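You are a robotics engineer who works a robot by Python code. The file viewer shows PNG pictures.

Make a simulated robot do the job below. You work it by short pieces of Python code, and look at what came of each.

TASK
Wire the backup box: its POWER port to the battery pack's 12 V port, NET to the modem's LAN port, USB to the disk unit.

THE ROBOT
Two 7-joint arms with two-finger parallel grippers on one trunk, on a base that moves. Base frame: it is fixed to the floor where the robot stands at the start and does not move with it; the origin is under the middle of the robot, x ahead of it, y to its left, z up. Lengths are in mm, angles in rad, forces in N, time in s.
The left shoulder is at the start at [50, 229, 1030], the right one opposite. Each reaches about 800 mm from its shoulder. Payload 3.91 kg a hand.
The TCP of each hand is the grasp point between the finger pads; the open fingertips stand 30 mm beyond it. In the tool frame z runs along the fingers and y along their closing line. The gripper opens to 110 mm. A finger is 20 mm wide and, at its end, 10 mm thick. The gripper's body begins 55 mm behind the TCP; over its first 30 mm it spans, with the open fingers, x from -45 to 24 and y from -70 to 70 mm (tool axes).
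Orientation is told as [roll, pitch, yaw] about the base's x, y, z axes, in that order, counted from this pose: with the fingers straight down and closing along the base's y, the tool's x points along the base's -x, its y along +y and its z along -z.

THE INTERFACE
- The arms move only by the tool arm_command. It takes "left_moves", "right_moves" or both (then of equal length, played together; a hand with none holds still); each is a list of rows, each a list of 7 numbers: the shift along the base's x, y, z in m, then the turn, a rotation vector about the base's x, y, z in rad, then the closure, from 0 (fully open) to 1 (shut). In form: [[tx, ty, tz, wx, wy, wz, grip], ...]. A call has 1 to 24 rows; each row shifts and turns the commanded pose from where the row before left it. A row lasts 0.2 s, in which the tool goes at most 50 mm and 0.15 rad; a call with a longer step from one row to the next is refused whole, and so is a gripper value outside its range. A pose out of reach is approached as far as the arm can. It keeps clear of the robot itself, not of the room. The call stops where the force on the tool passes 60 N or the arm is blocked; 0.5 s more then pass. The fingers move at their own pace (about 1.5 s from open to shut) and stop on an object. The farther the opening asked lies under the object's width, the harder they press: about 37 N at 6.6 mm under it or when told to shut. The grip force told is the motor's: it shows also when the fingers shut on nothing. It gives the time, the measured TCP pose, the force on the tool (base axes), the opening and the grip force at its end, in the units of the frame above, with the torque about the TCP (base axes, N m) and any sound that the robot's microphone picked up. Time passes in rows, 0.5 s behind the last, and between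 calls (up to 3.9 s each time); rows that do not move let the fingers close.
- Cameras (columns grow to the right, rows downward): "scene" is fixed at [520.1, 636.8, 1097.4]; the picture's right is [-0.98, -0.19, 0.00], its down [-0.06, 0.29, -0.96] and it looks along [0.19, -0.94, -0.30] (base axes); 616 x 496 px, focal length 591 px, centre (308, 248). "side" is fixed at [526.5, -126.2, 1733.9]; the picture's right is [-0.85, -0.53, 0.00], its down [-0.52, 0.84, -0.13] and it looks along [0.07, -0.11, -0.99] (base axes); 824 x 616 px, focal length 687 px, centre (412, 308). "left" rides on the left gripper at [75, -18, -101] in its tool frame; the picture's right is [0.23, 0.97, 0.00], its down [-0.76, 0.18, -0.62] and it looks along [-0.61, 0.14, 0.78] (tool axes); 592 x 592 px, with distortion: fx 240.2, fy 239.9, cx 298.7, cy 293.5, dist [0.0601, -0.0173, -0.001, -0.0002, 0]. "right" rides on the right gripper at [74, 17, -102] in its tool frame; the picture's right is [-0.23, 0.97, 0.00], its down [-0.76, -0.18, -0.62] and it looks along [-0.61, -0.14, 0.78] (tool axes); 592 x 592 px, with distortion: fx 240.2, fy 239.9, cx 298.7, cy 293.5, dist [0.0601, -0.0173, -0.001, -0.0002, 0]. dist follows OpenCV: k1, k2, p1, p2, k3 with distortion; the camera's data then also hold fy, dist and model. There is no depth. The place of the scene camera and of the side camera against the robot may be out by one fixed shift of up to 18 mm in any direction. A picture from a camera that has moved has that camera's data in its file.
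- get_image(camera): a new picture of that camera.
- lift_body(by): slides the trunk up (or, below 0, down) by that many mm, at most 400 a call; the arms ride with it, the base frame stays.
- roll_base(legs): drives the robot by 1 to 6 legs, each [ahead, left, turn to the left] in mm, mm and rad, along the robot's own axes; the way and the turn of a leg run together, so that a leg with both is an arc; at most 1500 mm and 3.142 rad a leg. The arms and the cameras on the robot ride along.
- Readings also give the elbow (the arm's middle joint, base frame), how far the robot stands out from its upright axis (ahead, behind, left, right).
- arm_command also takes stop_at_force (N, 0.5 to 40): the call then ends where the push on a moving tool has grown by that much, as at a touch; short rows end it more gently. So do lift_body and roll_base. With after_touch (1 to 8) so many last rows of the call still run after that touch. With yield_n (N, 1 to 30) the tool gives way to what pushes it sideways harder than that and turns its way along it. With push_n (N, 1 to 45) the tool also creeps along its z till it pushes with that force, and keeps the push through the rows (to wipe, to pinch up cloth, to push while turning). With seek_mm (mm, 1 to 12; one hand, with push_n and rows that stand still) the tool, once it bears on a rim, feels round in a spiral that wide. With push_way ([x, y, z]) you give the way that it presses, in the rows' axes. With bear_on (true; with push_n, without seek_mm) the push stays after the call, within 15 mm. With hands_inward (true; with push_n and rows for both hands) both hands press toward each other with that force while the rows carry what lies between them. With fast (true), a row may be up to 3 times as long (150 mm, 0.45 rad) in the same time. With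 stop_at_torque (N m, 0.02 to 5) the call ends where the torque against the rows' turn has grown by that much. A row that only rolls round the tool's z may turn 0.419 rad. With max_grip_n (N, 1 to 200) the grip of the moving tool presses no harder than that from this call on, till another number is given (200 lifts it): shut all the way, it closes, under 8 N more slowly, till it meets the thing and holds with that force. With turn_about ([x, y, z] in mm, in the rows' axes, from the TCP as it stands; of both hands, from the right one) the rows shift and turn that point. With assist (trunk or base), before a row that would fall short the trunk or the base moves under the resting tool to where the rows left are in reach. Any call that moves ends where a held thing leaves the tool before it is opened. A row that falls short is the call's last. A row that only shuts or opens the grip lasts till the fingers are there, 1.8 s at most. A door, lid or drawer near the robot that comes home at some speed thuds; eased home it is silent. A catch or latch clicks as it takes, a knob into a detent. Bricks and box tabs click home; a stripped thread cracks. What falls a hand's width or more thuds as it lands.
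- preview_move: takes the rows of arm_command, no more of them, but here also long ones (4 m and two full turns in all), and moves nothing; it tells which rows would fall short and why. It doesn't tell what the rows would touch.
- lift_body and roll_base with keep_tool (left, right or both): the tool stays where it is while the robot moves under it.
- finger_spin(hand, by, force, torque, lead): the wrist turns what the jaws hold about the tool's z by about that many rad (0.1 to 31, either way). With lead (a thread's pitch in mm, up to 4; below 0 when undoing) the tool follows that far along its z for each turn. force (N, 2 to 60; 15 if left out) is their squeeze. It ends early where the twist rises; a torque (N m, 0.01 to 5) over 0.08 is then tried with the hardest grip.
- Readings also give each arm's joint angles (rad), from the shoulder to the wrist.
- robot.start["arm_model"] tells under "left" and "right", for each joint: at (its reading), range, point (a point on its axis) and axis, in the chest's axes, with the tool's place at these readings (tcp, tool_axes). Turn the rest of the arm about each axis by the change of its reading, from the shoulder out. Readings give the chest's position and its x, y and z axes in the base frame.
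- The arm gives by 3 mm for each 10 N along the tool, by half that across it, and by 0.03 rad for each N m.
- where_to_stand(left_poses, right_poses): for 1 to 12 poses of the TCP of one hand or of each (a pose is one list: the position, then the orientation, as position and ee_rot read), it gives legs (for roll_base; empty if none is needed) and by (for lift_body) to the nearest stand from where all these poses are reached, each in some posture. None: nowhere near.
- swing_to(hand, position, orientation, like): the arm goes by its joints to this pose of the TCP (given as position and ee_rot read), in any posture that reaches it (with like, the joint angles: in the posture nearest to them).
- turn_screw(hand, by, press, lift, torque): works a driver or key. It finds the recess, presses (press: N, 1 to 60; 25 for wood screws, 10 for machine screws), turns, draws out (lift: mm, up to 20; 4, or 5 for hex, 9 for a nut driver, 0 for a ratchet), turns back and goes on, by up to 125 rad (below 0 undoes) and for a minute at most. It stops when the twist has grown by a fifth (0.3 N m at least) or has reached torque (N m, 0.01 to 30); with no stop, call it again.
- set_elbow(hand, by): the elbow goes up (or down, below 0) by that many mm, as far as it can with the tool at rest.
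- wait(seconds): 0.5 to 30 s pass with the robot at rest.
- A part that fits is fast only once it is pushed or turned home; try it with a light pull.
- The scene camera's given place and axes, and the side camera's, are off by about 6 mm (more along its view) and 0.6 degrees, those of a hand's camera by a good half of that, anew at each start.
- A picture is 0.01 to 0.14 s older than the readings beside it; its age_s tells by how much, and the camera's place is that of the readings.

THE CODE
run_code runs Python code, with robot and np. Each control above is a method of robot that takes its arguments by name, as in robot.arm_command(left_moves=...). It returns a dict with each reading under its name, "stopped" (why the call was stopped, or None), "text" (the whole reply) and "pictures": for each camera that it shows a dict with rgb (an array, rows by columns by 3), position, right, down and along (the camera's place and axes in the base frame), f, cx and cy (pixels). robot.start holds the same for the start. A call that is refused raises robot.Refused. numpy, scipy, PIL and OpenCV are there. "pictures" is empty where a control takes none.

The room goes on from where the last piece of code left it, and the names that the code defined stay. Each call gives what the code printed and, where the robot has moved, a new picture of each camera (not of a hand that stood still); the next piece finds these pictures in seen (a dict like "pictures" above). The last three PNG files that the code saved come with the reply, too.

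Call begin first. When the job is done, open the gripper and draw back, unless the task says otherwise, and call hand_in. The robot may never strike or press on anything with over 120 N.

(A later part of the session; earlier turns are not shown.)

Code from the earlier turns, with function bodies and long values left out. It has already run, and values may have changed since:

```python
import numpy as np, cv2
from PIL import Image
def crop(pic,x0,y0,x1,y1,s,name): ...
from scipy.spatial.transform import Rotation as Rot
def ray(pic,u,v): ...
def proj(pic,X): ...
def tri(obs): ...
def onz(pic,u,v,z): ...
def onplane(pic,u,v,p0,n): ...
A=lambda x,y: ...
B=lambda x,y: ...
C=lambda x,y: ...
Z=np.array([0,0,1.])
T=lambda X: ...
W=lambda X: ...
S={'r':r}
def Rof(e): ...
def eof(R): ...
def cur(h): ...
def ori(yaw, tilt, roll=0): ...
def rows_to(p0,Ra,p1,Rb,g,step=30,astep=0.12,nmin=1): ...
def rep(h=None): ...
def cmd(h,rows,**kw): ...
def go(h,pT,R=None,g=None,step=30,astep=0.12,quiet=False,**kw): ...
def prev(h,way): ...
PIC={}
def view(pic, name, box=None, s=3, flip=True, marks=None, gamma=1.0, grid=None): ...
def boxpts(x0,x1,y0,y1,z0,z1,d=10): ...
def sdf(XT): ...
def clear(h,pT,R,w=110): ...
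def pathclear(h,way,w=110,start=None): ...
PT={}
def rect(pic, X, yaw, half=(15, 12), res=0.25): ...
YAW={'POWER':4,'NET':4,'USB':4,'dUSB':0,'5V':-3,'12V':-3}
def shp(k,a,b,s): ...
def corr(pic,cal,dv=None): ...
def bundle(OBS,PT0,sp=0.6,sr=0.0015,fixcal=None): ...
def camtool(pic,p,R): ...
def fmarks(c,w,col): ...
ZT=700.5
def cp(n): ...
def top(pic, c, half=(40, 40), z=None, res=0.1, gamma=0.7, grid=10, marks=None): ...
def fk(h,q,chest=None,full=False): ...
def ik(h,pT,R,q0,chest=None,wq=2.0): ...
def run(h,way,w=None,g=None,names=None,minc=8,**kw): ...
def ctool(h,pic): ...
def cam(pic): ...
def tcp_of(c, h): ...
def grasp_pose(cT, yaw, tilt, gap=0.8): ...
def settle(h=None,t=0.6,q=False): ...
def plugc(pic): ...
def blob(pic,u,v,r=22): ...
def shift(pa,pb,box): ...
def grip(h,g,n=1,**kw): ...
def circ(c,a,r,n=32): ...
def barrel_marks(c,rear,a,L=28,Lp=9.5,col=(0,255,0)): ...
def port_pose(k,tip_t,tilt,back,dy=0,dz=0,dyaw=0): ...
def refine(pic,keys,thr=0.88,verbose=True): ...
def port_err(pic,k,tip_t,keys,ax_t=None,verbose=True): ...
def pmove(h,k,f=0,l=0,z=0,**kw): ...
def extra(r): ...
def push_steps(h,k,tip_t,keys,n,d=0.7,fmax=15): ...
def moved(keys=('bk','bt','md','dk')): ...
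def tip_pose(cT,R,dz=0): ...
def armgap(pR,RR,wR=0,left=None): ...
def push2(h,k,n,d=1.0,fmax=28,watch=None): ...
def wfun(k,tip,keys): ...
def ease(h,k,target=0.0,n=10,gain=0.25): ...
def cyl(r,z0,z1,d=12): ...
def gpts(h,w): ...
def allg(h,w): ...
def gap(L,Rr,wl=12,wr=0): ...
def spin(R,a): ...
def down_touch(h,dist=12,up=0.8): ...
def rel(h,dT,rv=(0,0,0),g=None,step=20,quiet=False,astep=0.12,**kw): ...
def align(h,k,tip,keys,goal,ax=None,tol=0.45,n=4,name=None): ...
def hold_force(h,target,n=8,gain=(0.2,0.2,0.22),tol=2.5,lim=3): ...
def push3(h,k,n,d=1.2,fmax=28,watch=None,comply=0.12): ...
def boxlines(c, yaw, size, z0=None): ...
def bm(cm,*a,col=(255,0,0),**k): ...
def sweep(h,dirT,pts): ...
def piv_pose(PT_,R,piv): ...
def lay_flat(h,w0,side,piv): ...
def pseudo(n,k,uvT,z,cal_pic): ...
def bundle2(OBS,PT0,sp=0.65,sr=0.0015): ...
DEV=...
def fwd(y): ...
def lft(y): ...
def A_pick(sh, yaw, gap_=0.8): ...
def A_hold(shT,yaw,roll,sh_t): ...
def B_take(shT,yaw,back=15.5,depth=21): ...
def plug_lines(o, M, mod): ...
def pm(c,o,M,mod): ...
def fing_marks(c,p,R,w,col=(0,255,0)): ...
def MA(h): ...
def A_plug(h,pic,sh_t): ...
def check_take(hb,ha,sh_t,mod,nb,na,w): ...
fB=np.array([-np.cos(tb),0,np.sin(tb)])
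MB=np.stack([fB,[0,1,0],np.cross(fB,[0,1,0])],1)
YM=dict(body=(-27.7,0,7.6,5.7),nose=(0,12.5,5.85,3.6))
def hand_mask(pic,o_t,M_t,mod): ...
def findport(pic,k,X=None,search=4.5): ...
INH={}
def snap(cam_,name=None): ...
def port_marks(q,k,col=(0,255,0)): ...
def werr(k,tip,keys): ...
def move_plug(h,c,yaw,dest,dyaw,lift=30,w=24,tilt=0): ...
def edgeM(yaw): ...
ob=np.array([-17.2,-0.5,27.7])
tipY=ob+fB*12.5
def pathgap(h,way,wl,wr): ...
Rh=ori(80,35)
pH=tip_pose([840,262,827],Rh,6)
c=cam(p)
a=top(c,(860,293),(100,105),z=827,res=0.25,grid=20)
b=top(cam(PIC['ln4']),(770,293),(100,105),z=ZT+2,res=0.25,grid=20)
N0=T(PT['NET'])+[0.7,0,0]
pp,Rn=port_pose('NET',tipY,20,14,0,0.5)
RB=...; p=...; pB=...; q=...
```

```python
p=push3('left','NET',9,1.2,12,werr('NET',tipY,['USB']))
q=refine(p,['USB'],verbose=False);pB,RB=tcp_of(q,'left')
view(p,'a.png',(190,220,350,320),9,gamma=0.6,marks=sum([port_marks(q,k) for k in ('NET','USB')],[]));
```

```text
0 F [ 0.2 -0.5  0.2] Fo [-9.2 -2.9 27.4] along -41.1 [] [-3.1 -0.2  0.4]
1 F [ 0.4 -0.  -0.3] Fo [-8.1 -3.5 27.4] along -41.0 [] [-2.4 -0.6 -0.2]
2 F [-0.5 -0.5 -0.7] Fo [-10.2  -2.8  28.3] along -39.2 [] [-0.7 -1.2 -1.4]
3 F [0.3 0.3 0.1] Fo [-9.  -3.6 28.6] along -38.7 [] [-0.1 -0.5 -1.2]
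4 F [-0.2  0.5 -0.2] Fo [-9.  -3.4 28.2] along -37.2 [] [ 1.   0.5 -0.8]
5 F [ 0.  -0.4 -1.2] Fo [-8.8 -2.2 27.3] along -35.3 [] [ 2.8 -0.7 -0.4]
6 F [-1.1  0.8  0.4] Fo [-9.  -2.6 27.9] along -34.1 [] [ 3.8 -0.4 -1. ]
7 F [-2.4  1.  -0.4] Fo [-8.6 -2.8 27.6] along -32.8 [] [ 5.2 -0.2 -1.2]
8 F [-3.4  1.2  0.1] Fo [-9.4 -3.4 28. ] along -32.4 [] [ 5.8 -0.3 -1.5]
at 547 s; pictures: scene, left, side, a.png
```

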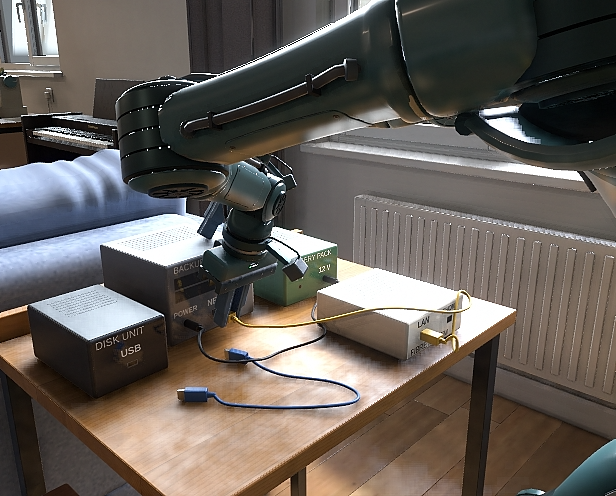

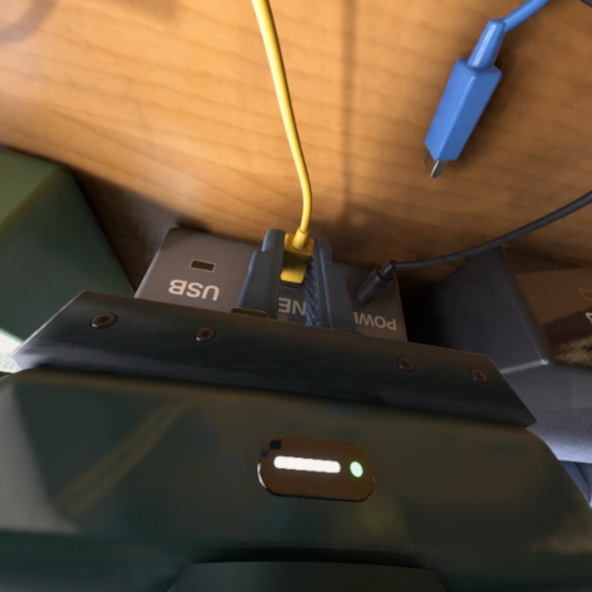

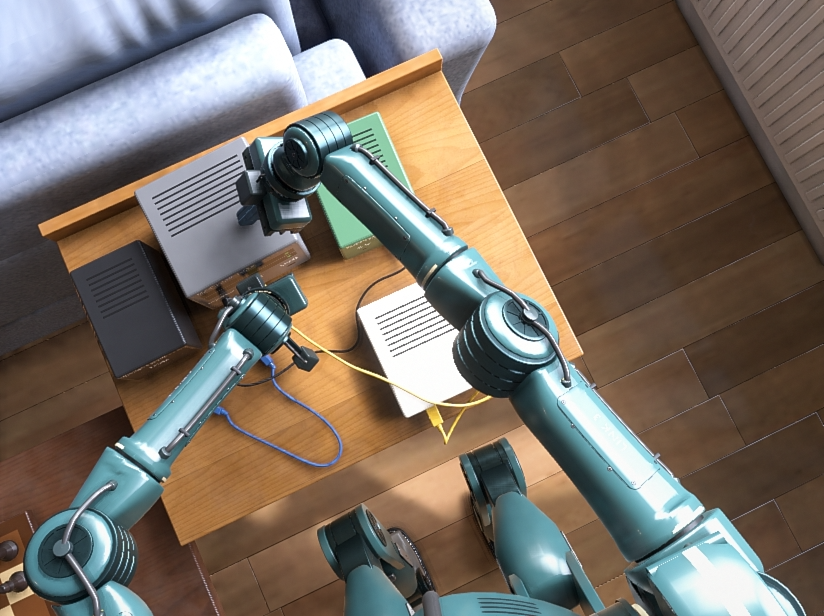

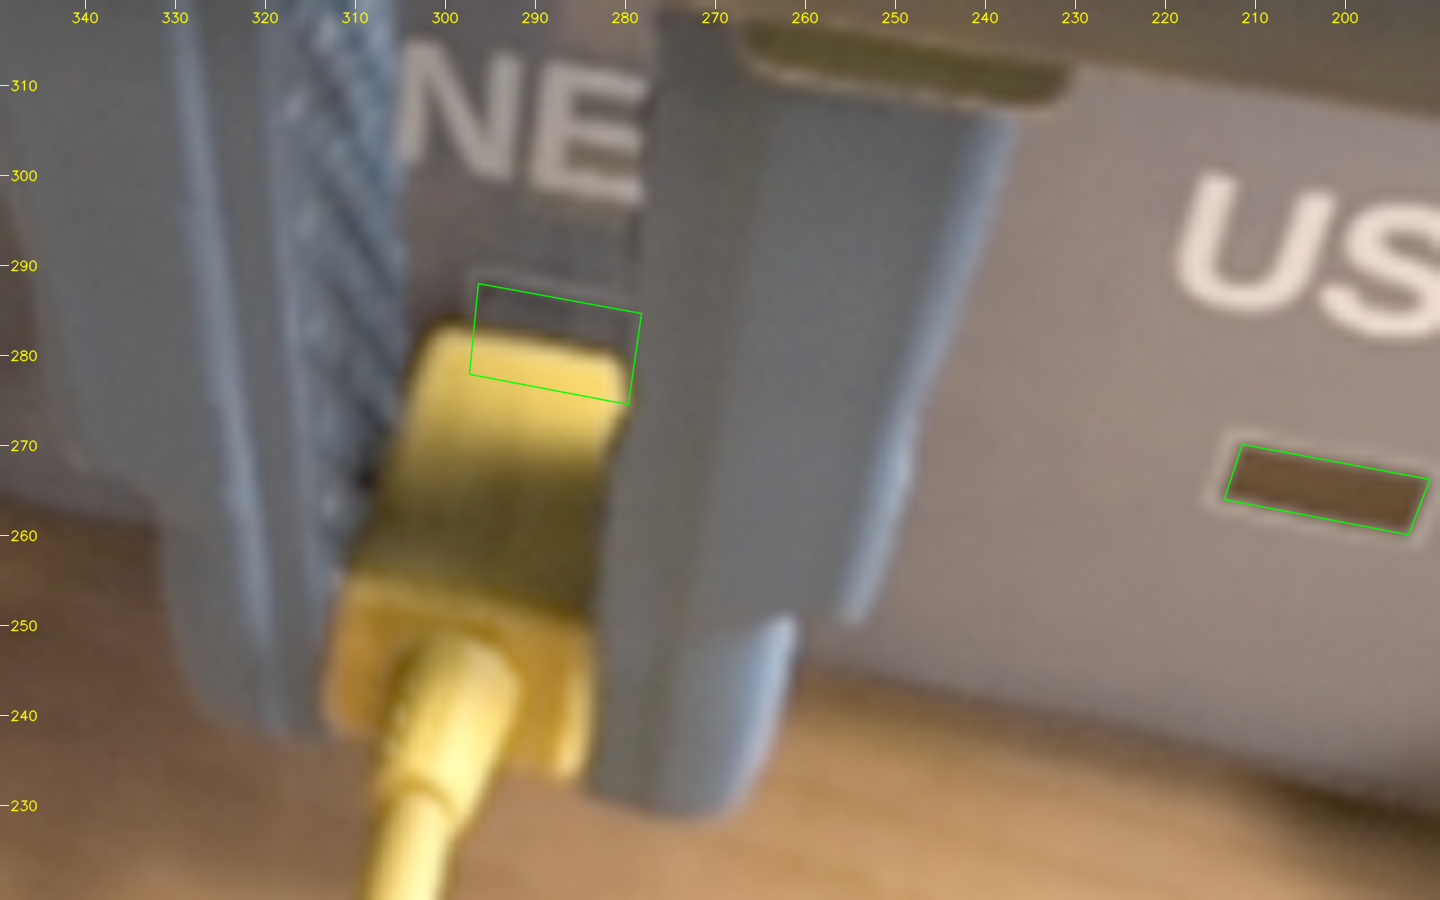

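```python
p=push3('left','NET',14,1.2,22,werr('NET',tipY,['USB']))
q=refine(p,['USB'],verbose=False);pB,RB=tcp_of(q,'left')
view(p,'a.png',(190,220,350,320),9,gamma=0.6,marks=sum([port_marks(q,k) for k in ('NET','USB')],[]));
```

```text
0 F [-3.5 -0.1 -0.2] Fo [-8.9 -3.1 27.5] along -32.0 [] [ 6.2 -0.3 -1.5]
1 F [-2.4  0.  -0.3] Fo [-8.1 -3.1 26.9] along -30.4 [] [ 7.6 -0.2 -1.1]
2 F [-3.4  1.6 -0.4] Fo [-9.3 -3.7 28.1] along -29.6 [] [ 8.6 -0.2 -1.3]
3 F [-6.3  1.5 -0.1] Fo [-8.7 -3.1 27.9] along -29.0 [] [ 9.4 -0.2 -1.4]
4 F [-6.1  0.9 -0.3] Fo [-8.2 -3.9 27.4] along -29.3 [] [ 9.1 -0.2 -1.1]
5 F [-9.5  2.   0.6] Fo [-7.9 -3.2 27.1] along -27.1 [] [10.3 -0.2 -1.1]
6 F [-12.    2.8   0.3] Fo [-7.7 -2.7 28. ] along -26.6 [] [10.7 -0.1 -1. ]
7 F [-9.   2.2 -1.2] Fo [-7.5 -2.4 26.8] along -24.7 [] [13.5 -0.3 -1.2]
8 F [-8.1  2.   0.2] Fo [-8.6 -2.9 26.9] along -24.2 ['heard: snap'] [14.1 -0.3 -1.2]
9 F [-10.    1.4   0.5] Fo [-7.6 -2.7 27. ] along -22.7 [] [15.1 -0.3 -1.3]
10 F [-13.    4.5   2. ] Fo [-7.4 -2.9 26.2] along -22.7 [] [15.3 -0.3 -1.3]
at 557 s; pictures: scene, left, side, a.png
```

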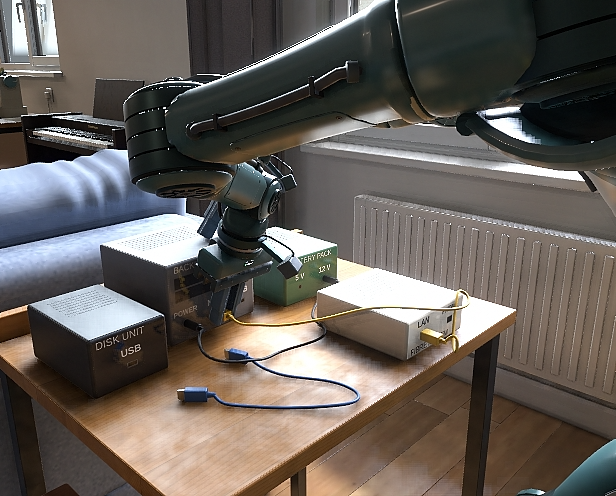

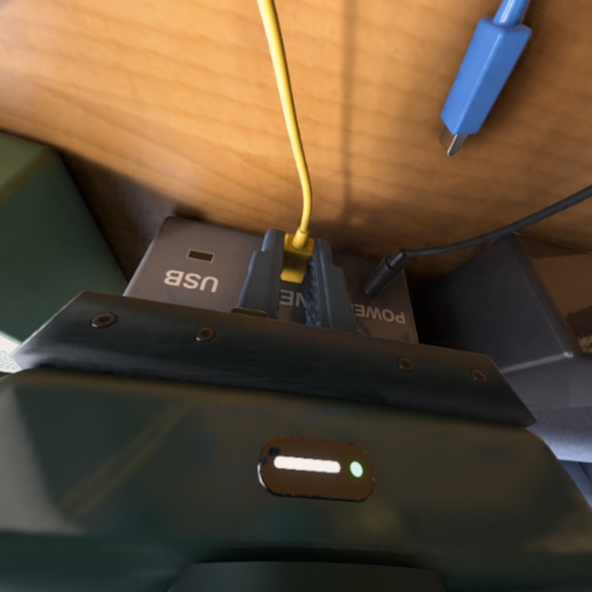

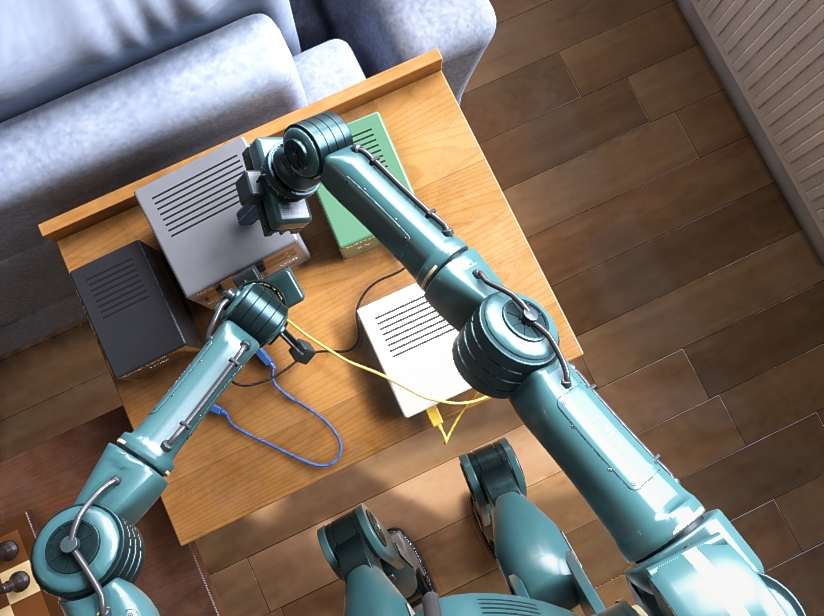

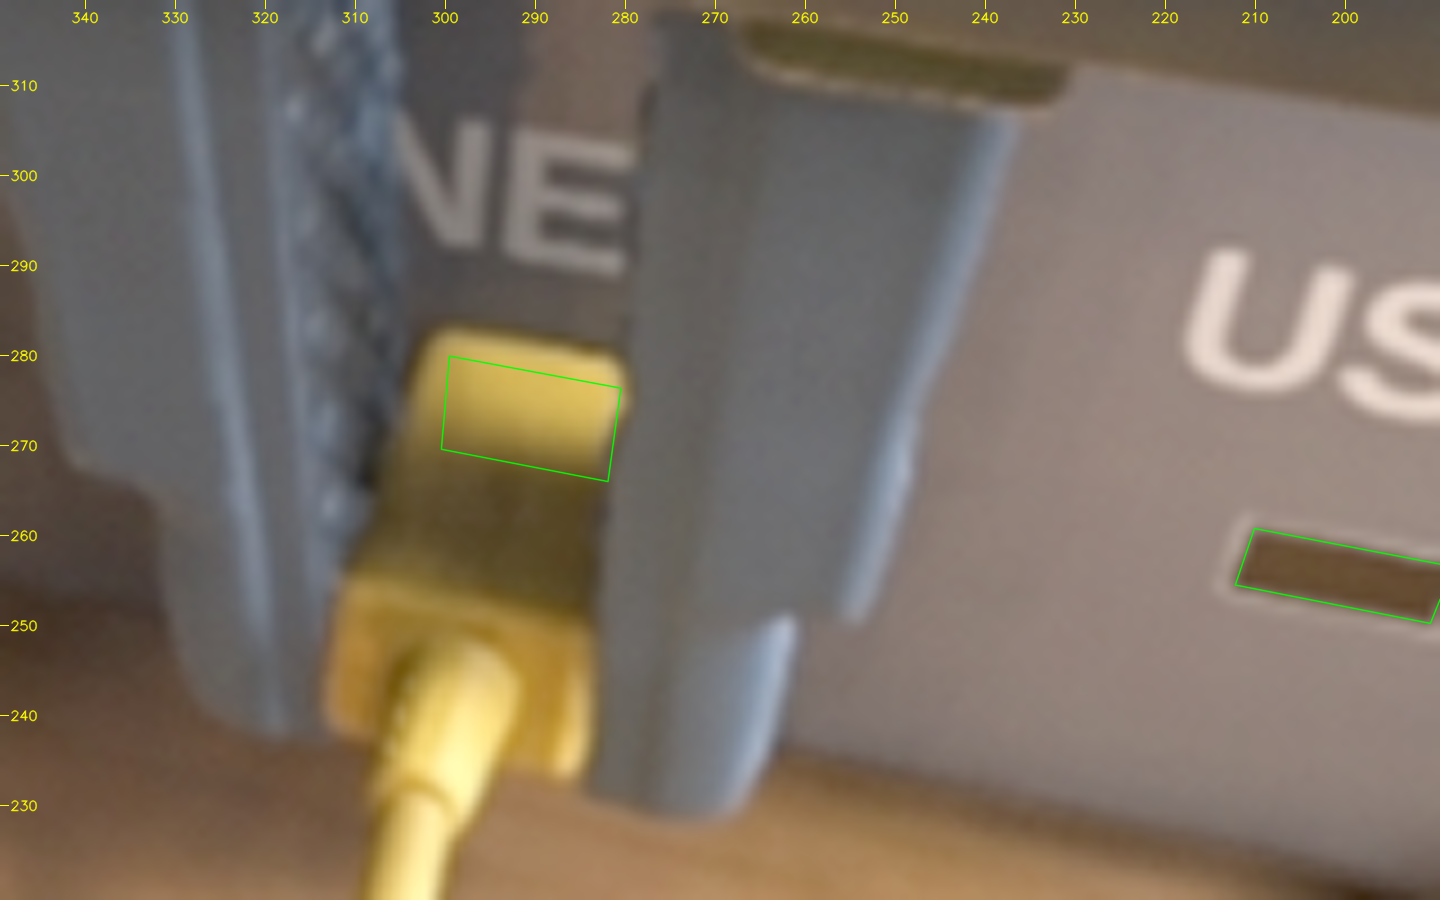

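```python
p=push3('left','NET',3,0.8,17,werr('NET',tipY,['USB']))
ease('left','NET',0);w_=werr('NET',tipY,['USB']);print(w_(snap('left')))
ease('left','NET',4.0);print(w_(snap('left')));ease('left','NET',0);print(w_(snap('left')));rep()
```

```text
0 F [-13.1   2.1   0.7] Fo [-7.3 -3.1 26.5] along -22.5 [] [15.5 -0.4 -1.4]
1 F [-13.1   4.5   0.6] Fo [-7.3 -3.8 27.8] along -22.3 [] [15.5 -0.3 -1.4]
2 F [-15.2   2.6   1.9] Fo [-8.  -3.2 27.2] along -22.2 [] [15.5 -0.3 -1.4]
  ease [-7.35 -1.62 -0.3 ] []
  ease [-2.45 -1.15 -0.6 ] []
  ease [-2.33 -0.97  0.9 ] []
  ease [-1.19 -1.36  0.9 ] []
[15.5 -0.4 -1.4]
  ease [ 2.48 -4.8  -0.2 ] []
  ease [ 3.12 -4.32 -0.3 ] []
  ease [ 3.92 -1.46 -0.6 ] []
[15.6 -0.4 -1.4]
  ease [ 3.17 -1.54  0.  ] []
  ease [ 0.07 -0.53  1.5 ] []
[15.7 -0.4 -1.6]
left t=567.3 T [757.49 295.16 750.  ] rpy [  0.   -20.4    2.55] F [ 0.1  -0.53  1.5 ] w 14.8 gf 36.8 q [ 1.26  0.25 -1.76  1.2   1.03 -1.07  1.2 ] elb [ 529.  520. 1031.]
right t=567.3 T [838.18 247.36 856.4 ] rpy [ -0.34 -35.7   80.53] F [-9.36 -4.08 29.5 ] w 0.2 gf 28.1 q [ 1.3  -0.12 -0.99  0.24  1.5  -1.19 -1.23] elb [ 535.   61. 1059.]
  > left joints allow a turn about the tool's z of: [4.363, -2.793]
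at 567 s; pictures: scene, side
```

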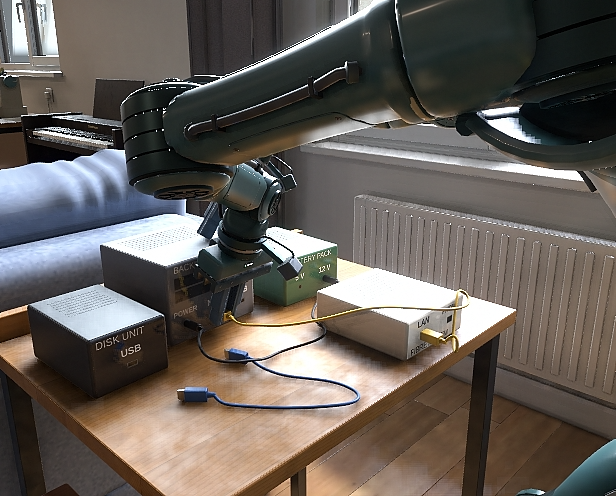

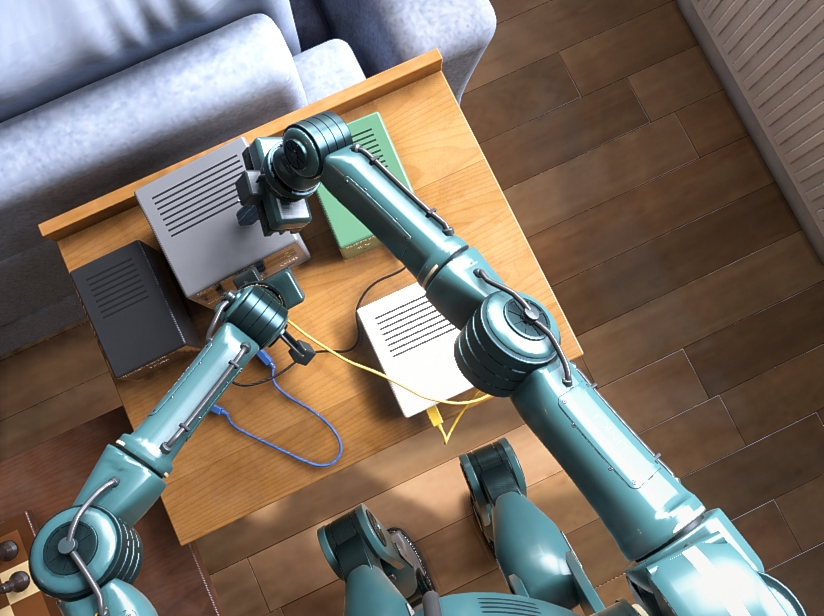

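```python
p=snap('left','lnet_seated');pB,RB=tcp_of(cam(p),'left');print('seated shoulder',T(pB+RB@ob),T(cur('left')[0]+cur('left')[1]@ob))
grip('left',1-28/110);INH.pop('left',None)
rel('left',[-6,0,18],step=6,quiet=True);settle(q=True);snap('left','lnet1')
rel('left',[-25,0,25],step=12,quiet=True);settle(q=True);snap('left','lnet2')
rel('right',[-2,0,25],step=5)
rel('left',[-35,10,20],step=15);settle(q=True);snap('left','lnet3')
a=view(PIC['lnet1'],None,(180,170,420,330),3,gamma=0.6);b=view(PIC['lnet2'],None,(180,170,420,330),3,gamma=0.6)
Image.fromarray(np.hstack([a,b])).save('a.png');moved()
```

```text
seated shoulder [783.09 296.31 729.6 ] [783.26 295.81 730.03]
left t=568.2 T [756.4  295.77 750.1 ] rpy [  0.06 -20.51   2.44] F [-0.26  0.42  0.1 ] w 27.8 gf 0.1 q [ 1.26  0.25 -1.76  1.2   1.02 -1.07  1.21] elb [ 529.  520. 1031.]
  > left joints allow a turn about the tool's z of: [4.363, -2.793]
right t=573.2 T [834.75 247.57 865.9 ] rpy [ -0.29 -34.89  79.5 ] F [-0.35  0.37 -1.  ] w 0.2 gf 28.8 q [ 1.27 -0.02 -1.04  0.49  1.48 -1.2  -1.06] elb [ 535.   31. 1048.]
  > right joints allow a turn about the tool's z of: [4.014, -1.92]
left t=574.9 T [690.88 304.01 814.4 ] rpy [  0.11 -20.28   2.55] F [ 0.11 -0.17 -0.3 ] w 27.8 gf 0.1 q [ 1.37  0.43 -1.74  1.67  1.   -1.27  1.42] elb [ 523.  570. 1063.]
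  > left joints allow a turn about the tool's z of: [4.538, -2.618]
device shift mm (side view px axes) {'bk': array([-30.51,  13.58]), 'bt': array([-3.16, -6.58]), 'md': array([-1.56,  1.13]), 'dk': array([0.  , 0.02])}
at 576 s; pictures: scene, right, left, side, a.png
```

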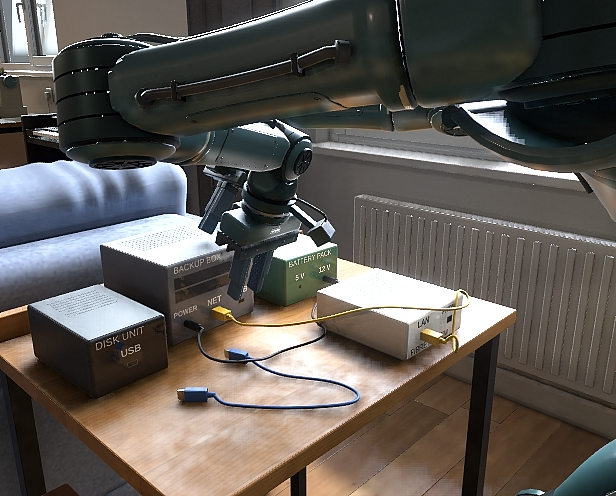

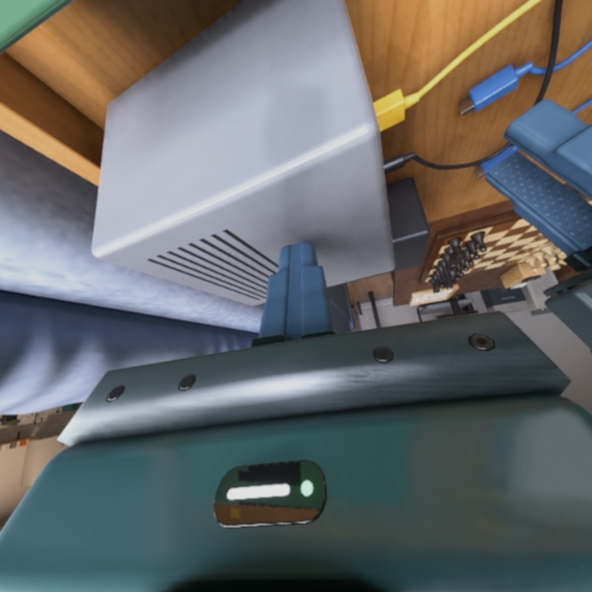

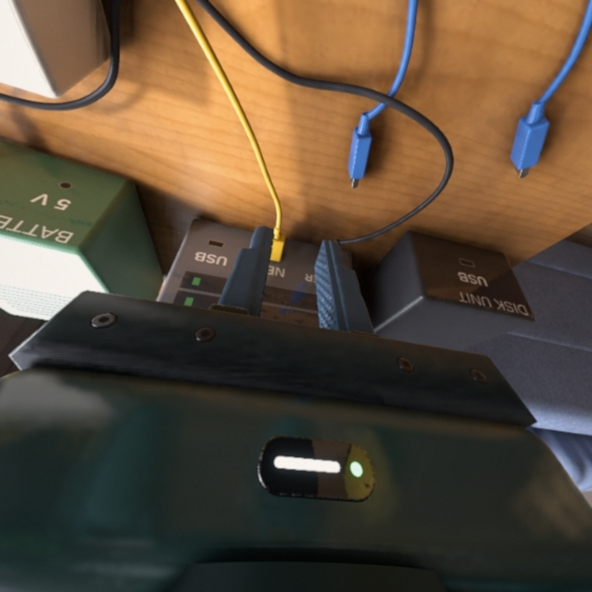

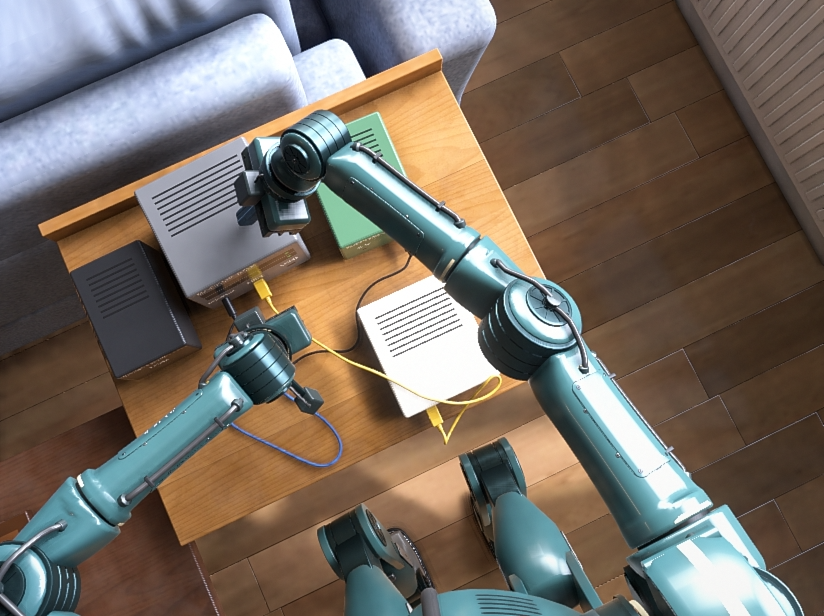

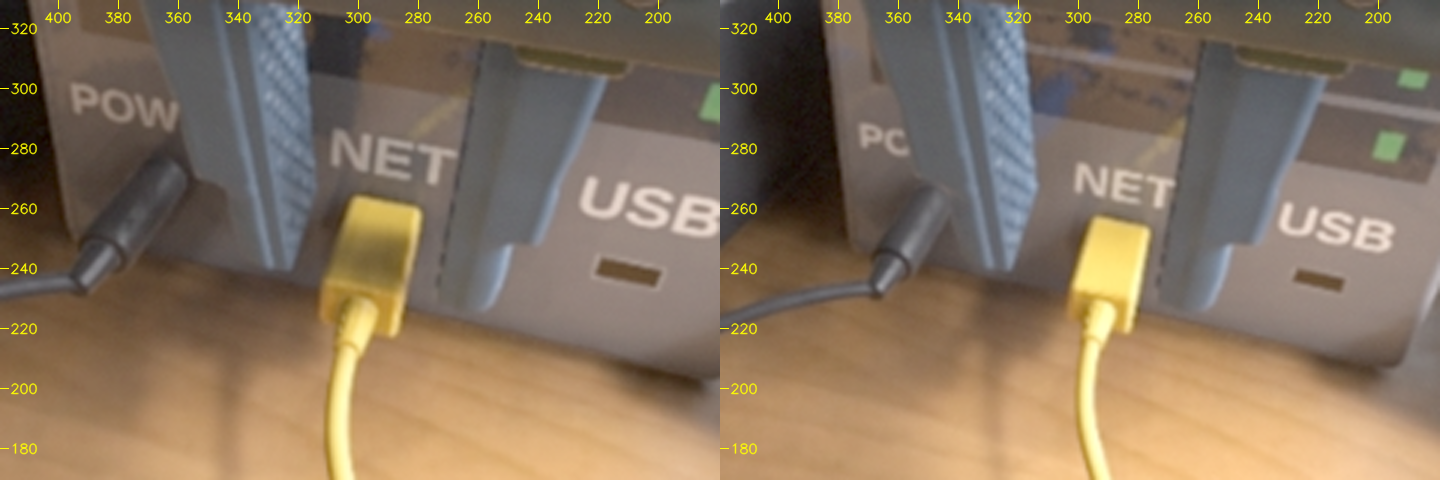

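```python
N0=np.array([783.1,296.0,729.9])
PT['NET']=W(N0);PT['USB']=W(N0-lft(2.6)*55);PT['POWER']=W(N0+lft(2.6)*55)
DEV['bk']=[783,296,2.6,168,168,827]
print([l for l in S['r']['text'].split('\n') if 'stands' in l or 'trunk' in l])
way=[([815,215,905],Rh),([720,120,920],ori(45,30)),([640,110,900],ori(0,25))]
if pathgap('right',way,28,0)>25: run('right',way)
for ta in (-15,-8,-3,0):
    TA=ta
    for nm,sh,yw in (('B1',(692,342),17),('B2',(652,444),40)):
        pA,RA=A_pick(sh,yw);print(ta,nm,pA.round(0),[c for c in sorted([(round(float(d.min()),1),n,k) for n,pp in gpts('left',24).items() for k,d in sdf(np.array(pA)+T(pp@RA.T)).items() if k!='table'])[:2]])
TA=-3
pA,RA=A_pick((692,342),17)
way=[(pA+[-8,0,50],RA)]
if pathgap('left',way,28,0)>25: run('left',way,g=1-24/110)
settle(q=True);p=snap('left','lb0');c=cam(p)
Image.fromarray(np.hstack([top(c,(680,340),(45,40),z=ZT+14),top(c,(642,435),(45,40),z=ZT+14)])).save('a.png')
```

```text
['trunk travel left (down, up): [-346.0, 157.0]', 'stands out: [699.0, 295.0, 402.0, 295.0]']
hand gap [66.4, 61.8, 64.2]
[815 215 905] (8.2, 'fing', 'bk') end [(47.7, 'fing', 'bk'), (103.8, 'fing', 'bt')]
[720 120 920] (47.7, 'fing', 'bk') end [(101.8, 'fing', 'bt'), (114.5, 'fing', 'bk')]
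[640 110 900] (101.8, 'fing', 'bt') end [(103.6, 'fing', 'md'), (127.1, 'fing', 'bt')]
every row is in reach
right t=579.9 T [638.7  109.73 900.6 ] rpy [ -0.11 -24.98   0.14] F [0.02 0.72 0.1 ] w 0.2 gf 28.4 q [ 1.02  0.64 -1.14  2.09  0.8  -1.71  1.21] elb [ 463. -168.  998.]
  > right joints allow a turn about the tool's z of: [2.269, -4.538]
-15 B1 [711. 348. 733.] [(-6.0, 'body', 'bk'), (0.9, 'body', 'dk')]
-15 B2 [667. 457. 733.] [(-2.2, 'body', 'dk'), (23.2, 'fing', 'dk')]
-8 B1 [708. 347. 732.] [(7.2, 'body', 'bk'), (8.9, 'body', 'dk')]
-8 B2 [664. 454. 732.] [(1.5, 'body', 'dk'), (30.7, 'fing', 'dk')]
-3 B1 [705. 346. 732.] [(16.2, 'body', 'dk'), (17.3, 'body', 'bk')]
-3 B2 [663. 453. 732.] [(3.5, 'body', 'dk'), (36.3, 'fing', 'dk')]
0 B1 [704. 346. 731.] [(20.6, 'body', 'dk'), (23.6, 'body', 'bk')]
0 B2 [661. 452. 731.] [(6.4, 'body', 'dk'), (39.5, 'fing', 'dk')]
hand gap [64.9]
[697.16 346.02 781.78] (35.8, 'body', 'bk') end [(35.8, 'body', 'bk'), (48.0, 'fing', 'dk')]
every row is in reach
left t=581.0 T [697.13 346.47 782.5 ] rpy [-0.17  3.32 16.93] F [0.67 0.06 0.5 ] w 23.9 gf 0.1 q [ 1.29  0.43 -1.64  1.32  1.42 -1.35  1.22] elb [ 518.  573. 1046.]
  > left joints allow a turn about the tool's z of: [4.189, -1.745]
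at 582 s; pictures: scene, right, left, side, a.png
```

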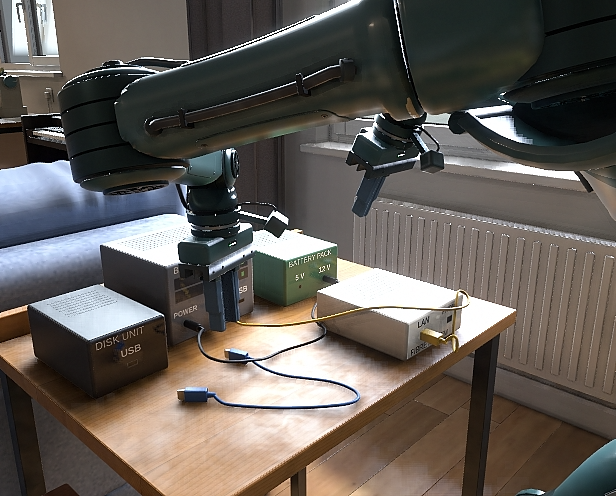

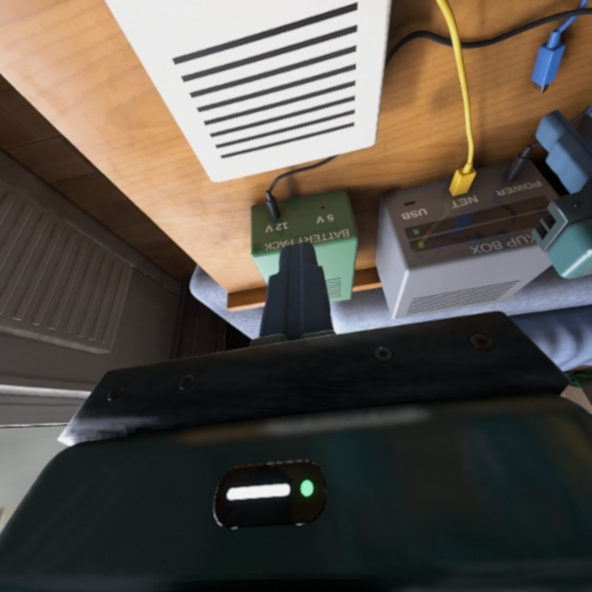

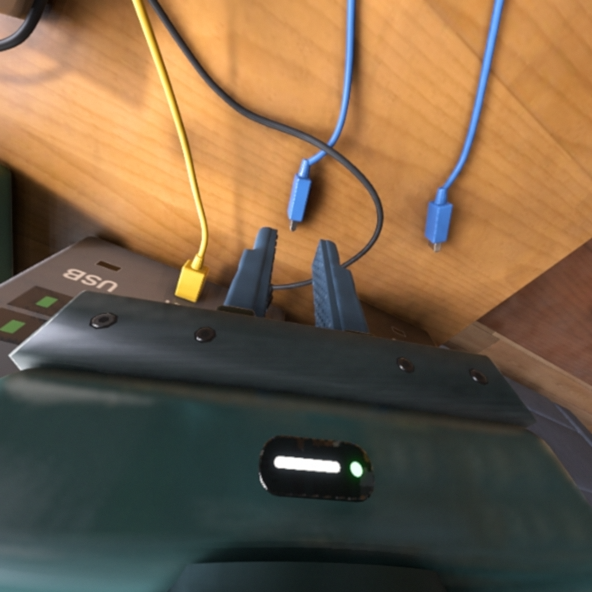

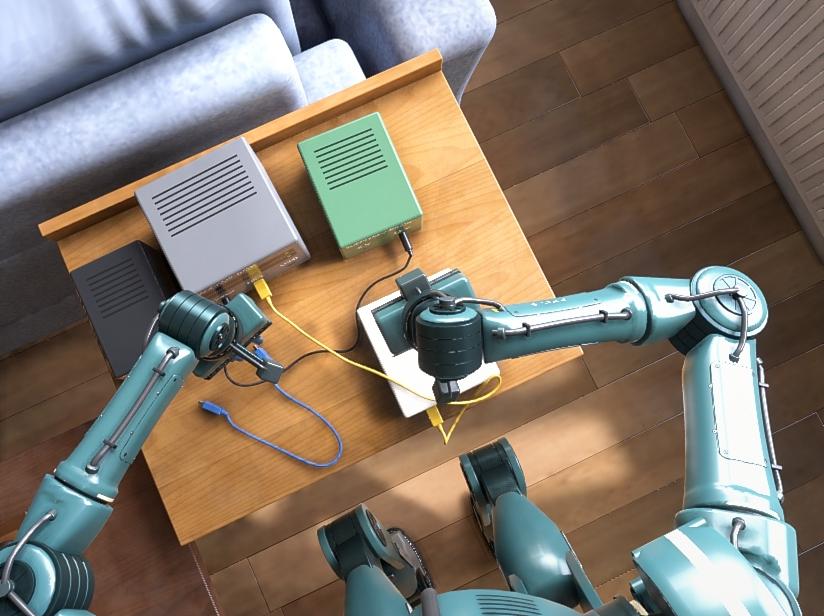

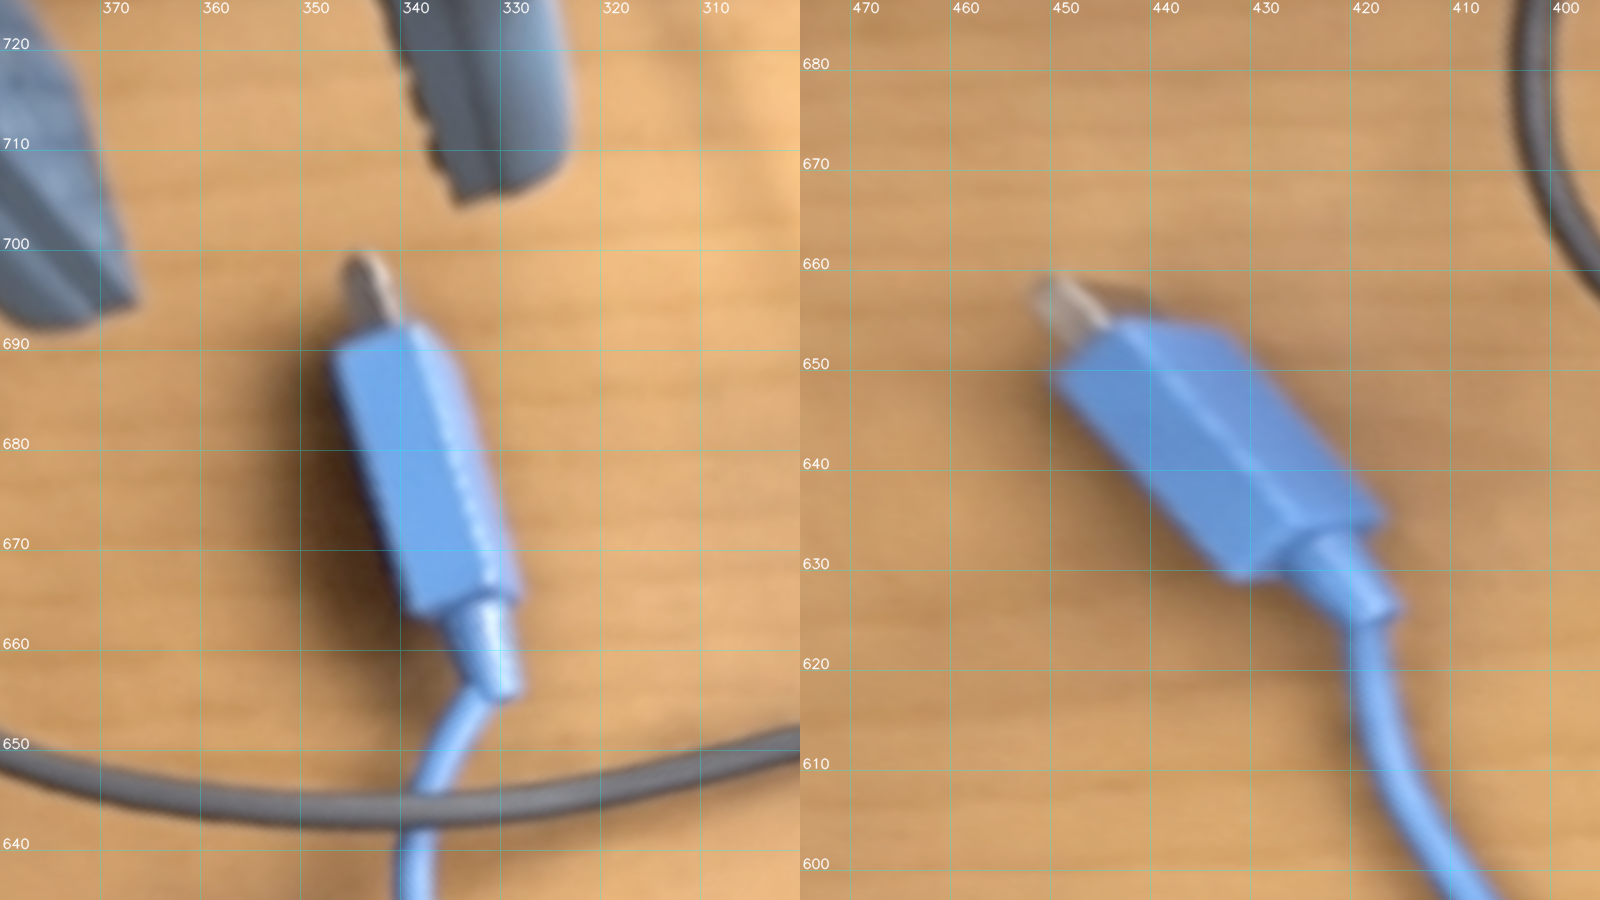

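```python
BM={'body':(-27.7,0,7.8,4.2),'nose':(0,9.0,6.0,2.2)}
def ovl(names,o,M,mod,half=34,s=9):
    ims=[]
    for n in names:
        p=PIC[n];c=cam(p);uv=proj(c,o-M[:,0]*12)
        im=view(p,None,(uv[0]-half,uv[1]-half,uv[0]+half,uv[1]+half),s,gamma=0.7,marks=pm(c,o,M,mod))
        ims.append(cv2.copyMakeBorder(im,0,2*half*s+s-im.shape[0],0,2*half*s+s-im.shape[1],0))
    return ims
snap('right','rb0')
o=W([691.4,342.7,ZT+7.8]);M=edgeM(16.3)
ims=ovl(['lb0','lnet3','ly40'],o,M,BM,36,7)+ovl(['ln4','rb0'],o,M,BM,63,4)
p=PIC['lnet_seated'];ims.append(view(p,None,(410,20,537,170),4,gamma=0.7,marks=pm(cam(p),o,M,BM)))
ims=[cv2.resize(i,(512,512)) for i in ims]
Image.fromarray(np.vstack([np.hstack(ims[:3]),np.hstack(ims[3:])])).save('a.png')
```

```text
at 582 s; pictures: a.png
```

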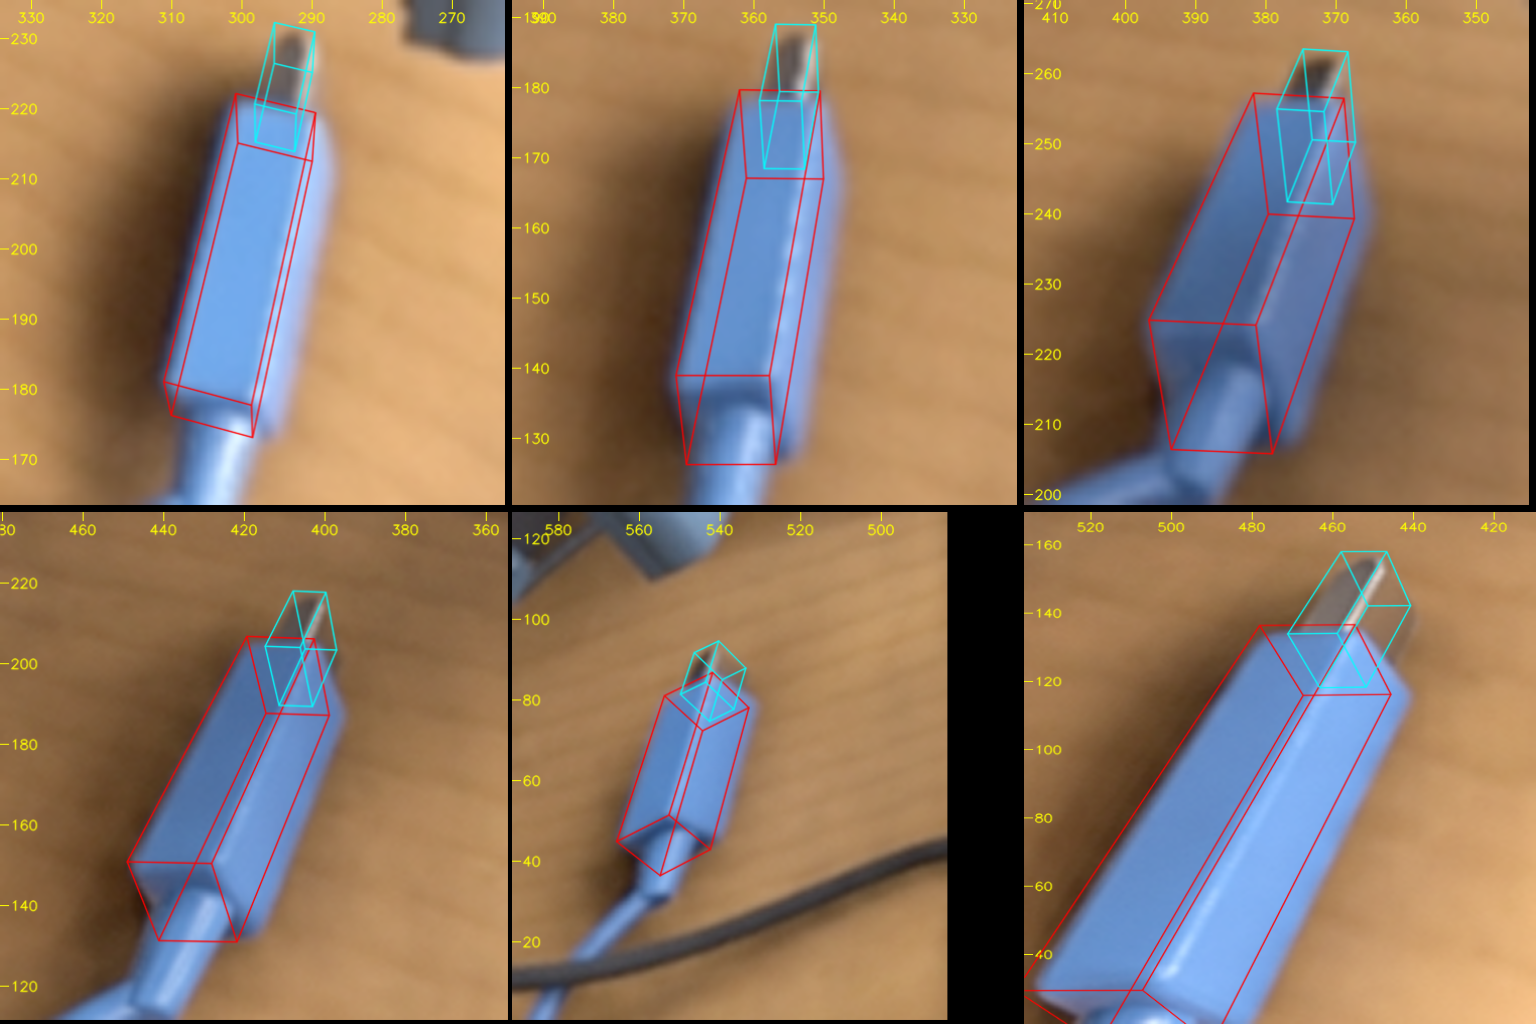

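```python
BM={'body':(-27.5,0,7.7,4.3),'nose':(0,8.3,6.0,2.15)}
shB=(691.0,341.8);ywB=16.3
pA,RA=A_pick(shB,ywB)
run('left',[(pA+[0,0,18],RA),(pA+[0,0,6],RA)],step=10)
settle('left');p=snap('left','lb1');c=cam(p)
def edgeM(yaw,lean=0): 
    f=W(fwd(yaw));M=np.stack([f,Z,np.cross(f,Z)],1);return Rot.from_rotvec(-f*np.radians(lean)).as_matrix()@M
o=W([*shB,ZT+7.9]);M=edgeM(ywB,8)
pg,Rg=tcp_of(c,'left');print('sh in tool',Rg.T@(o-pg))
a=view(p,None,(250,170,350,290),7,gamma=0.7,marks=pm(c,o,M,BM))
b=top(c,shB,(42,35),z=ZT+14)
Image.fromarray(np.hstack([a,b])).save('a.png')
```

```text
[704.2  345.66 749.78] (18.8, 'fing', 'table') end [(18.8, 'fing', 'table'), (19.4, 'body', 'bk')]
[704.2  345.66 737.78] (6.8, 'fing', 'table') end [(6.8, 'fing', 'table'), (18.7, 'body', 'dk')]
every row is in reach
left t=583.7 T [707.31 343.39 736.  ] rpy [ 0.34  3.44 16.36] F [-0.02  0.22  0.3 ] w 23.9 gf 0.0 q [ 1.22  0.35 -1.65  1.16  1.39 -1.29  1.13] elb [ 518.  550. 1021.]
  > left joints allow a turn about the tool's z of: [4.014, -1.92]
left t=584.3 T [707.17 343.43 736.  ] rpy [ 0.34  3.44 16.36] F [-0.23  0.56 -0.6 ] w 23.9 gf 0.2 q [ 1.22  0.35 -1.65  1.16  1.39 -1.29  1.13] elb [ 518.  550. 1021.]
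sh in tool [14.53  2.79 28.58]
at 584 s; pictures: scene, left, side, a.png
```

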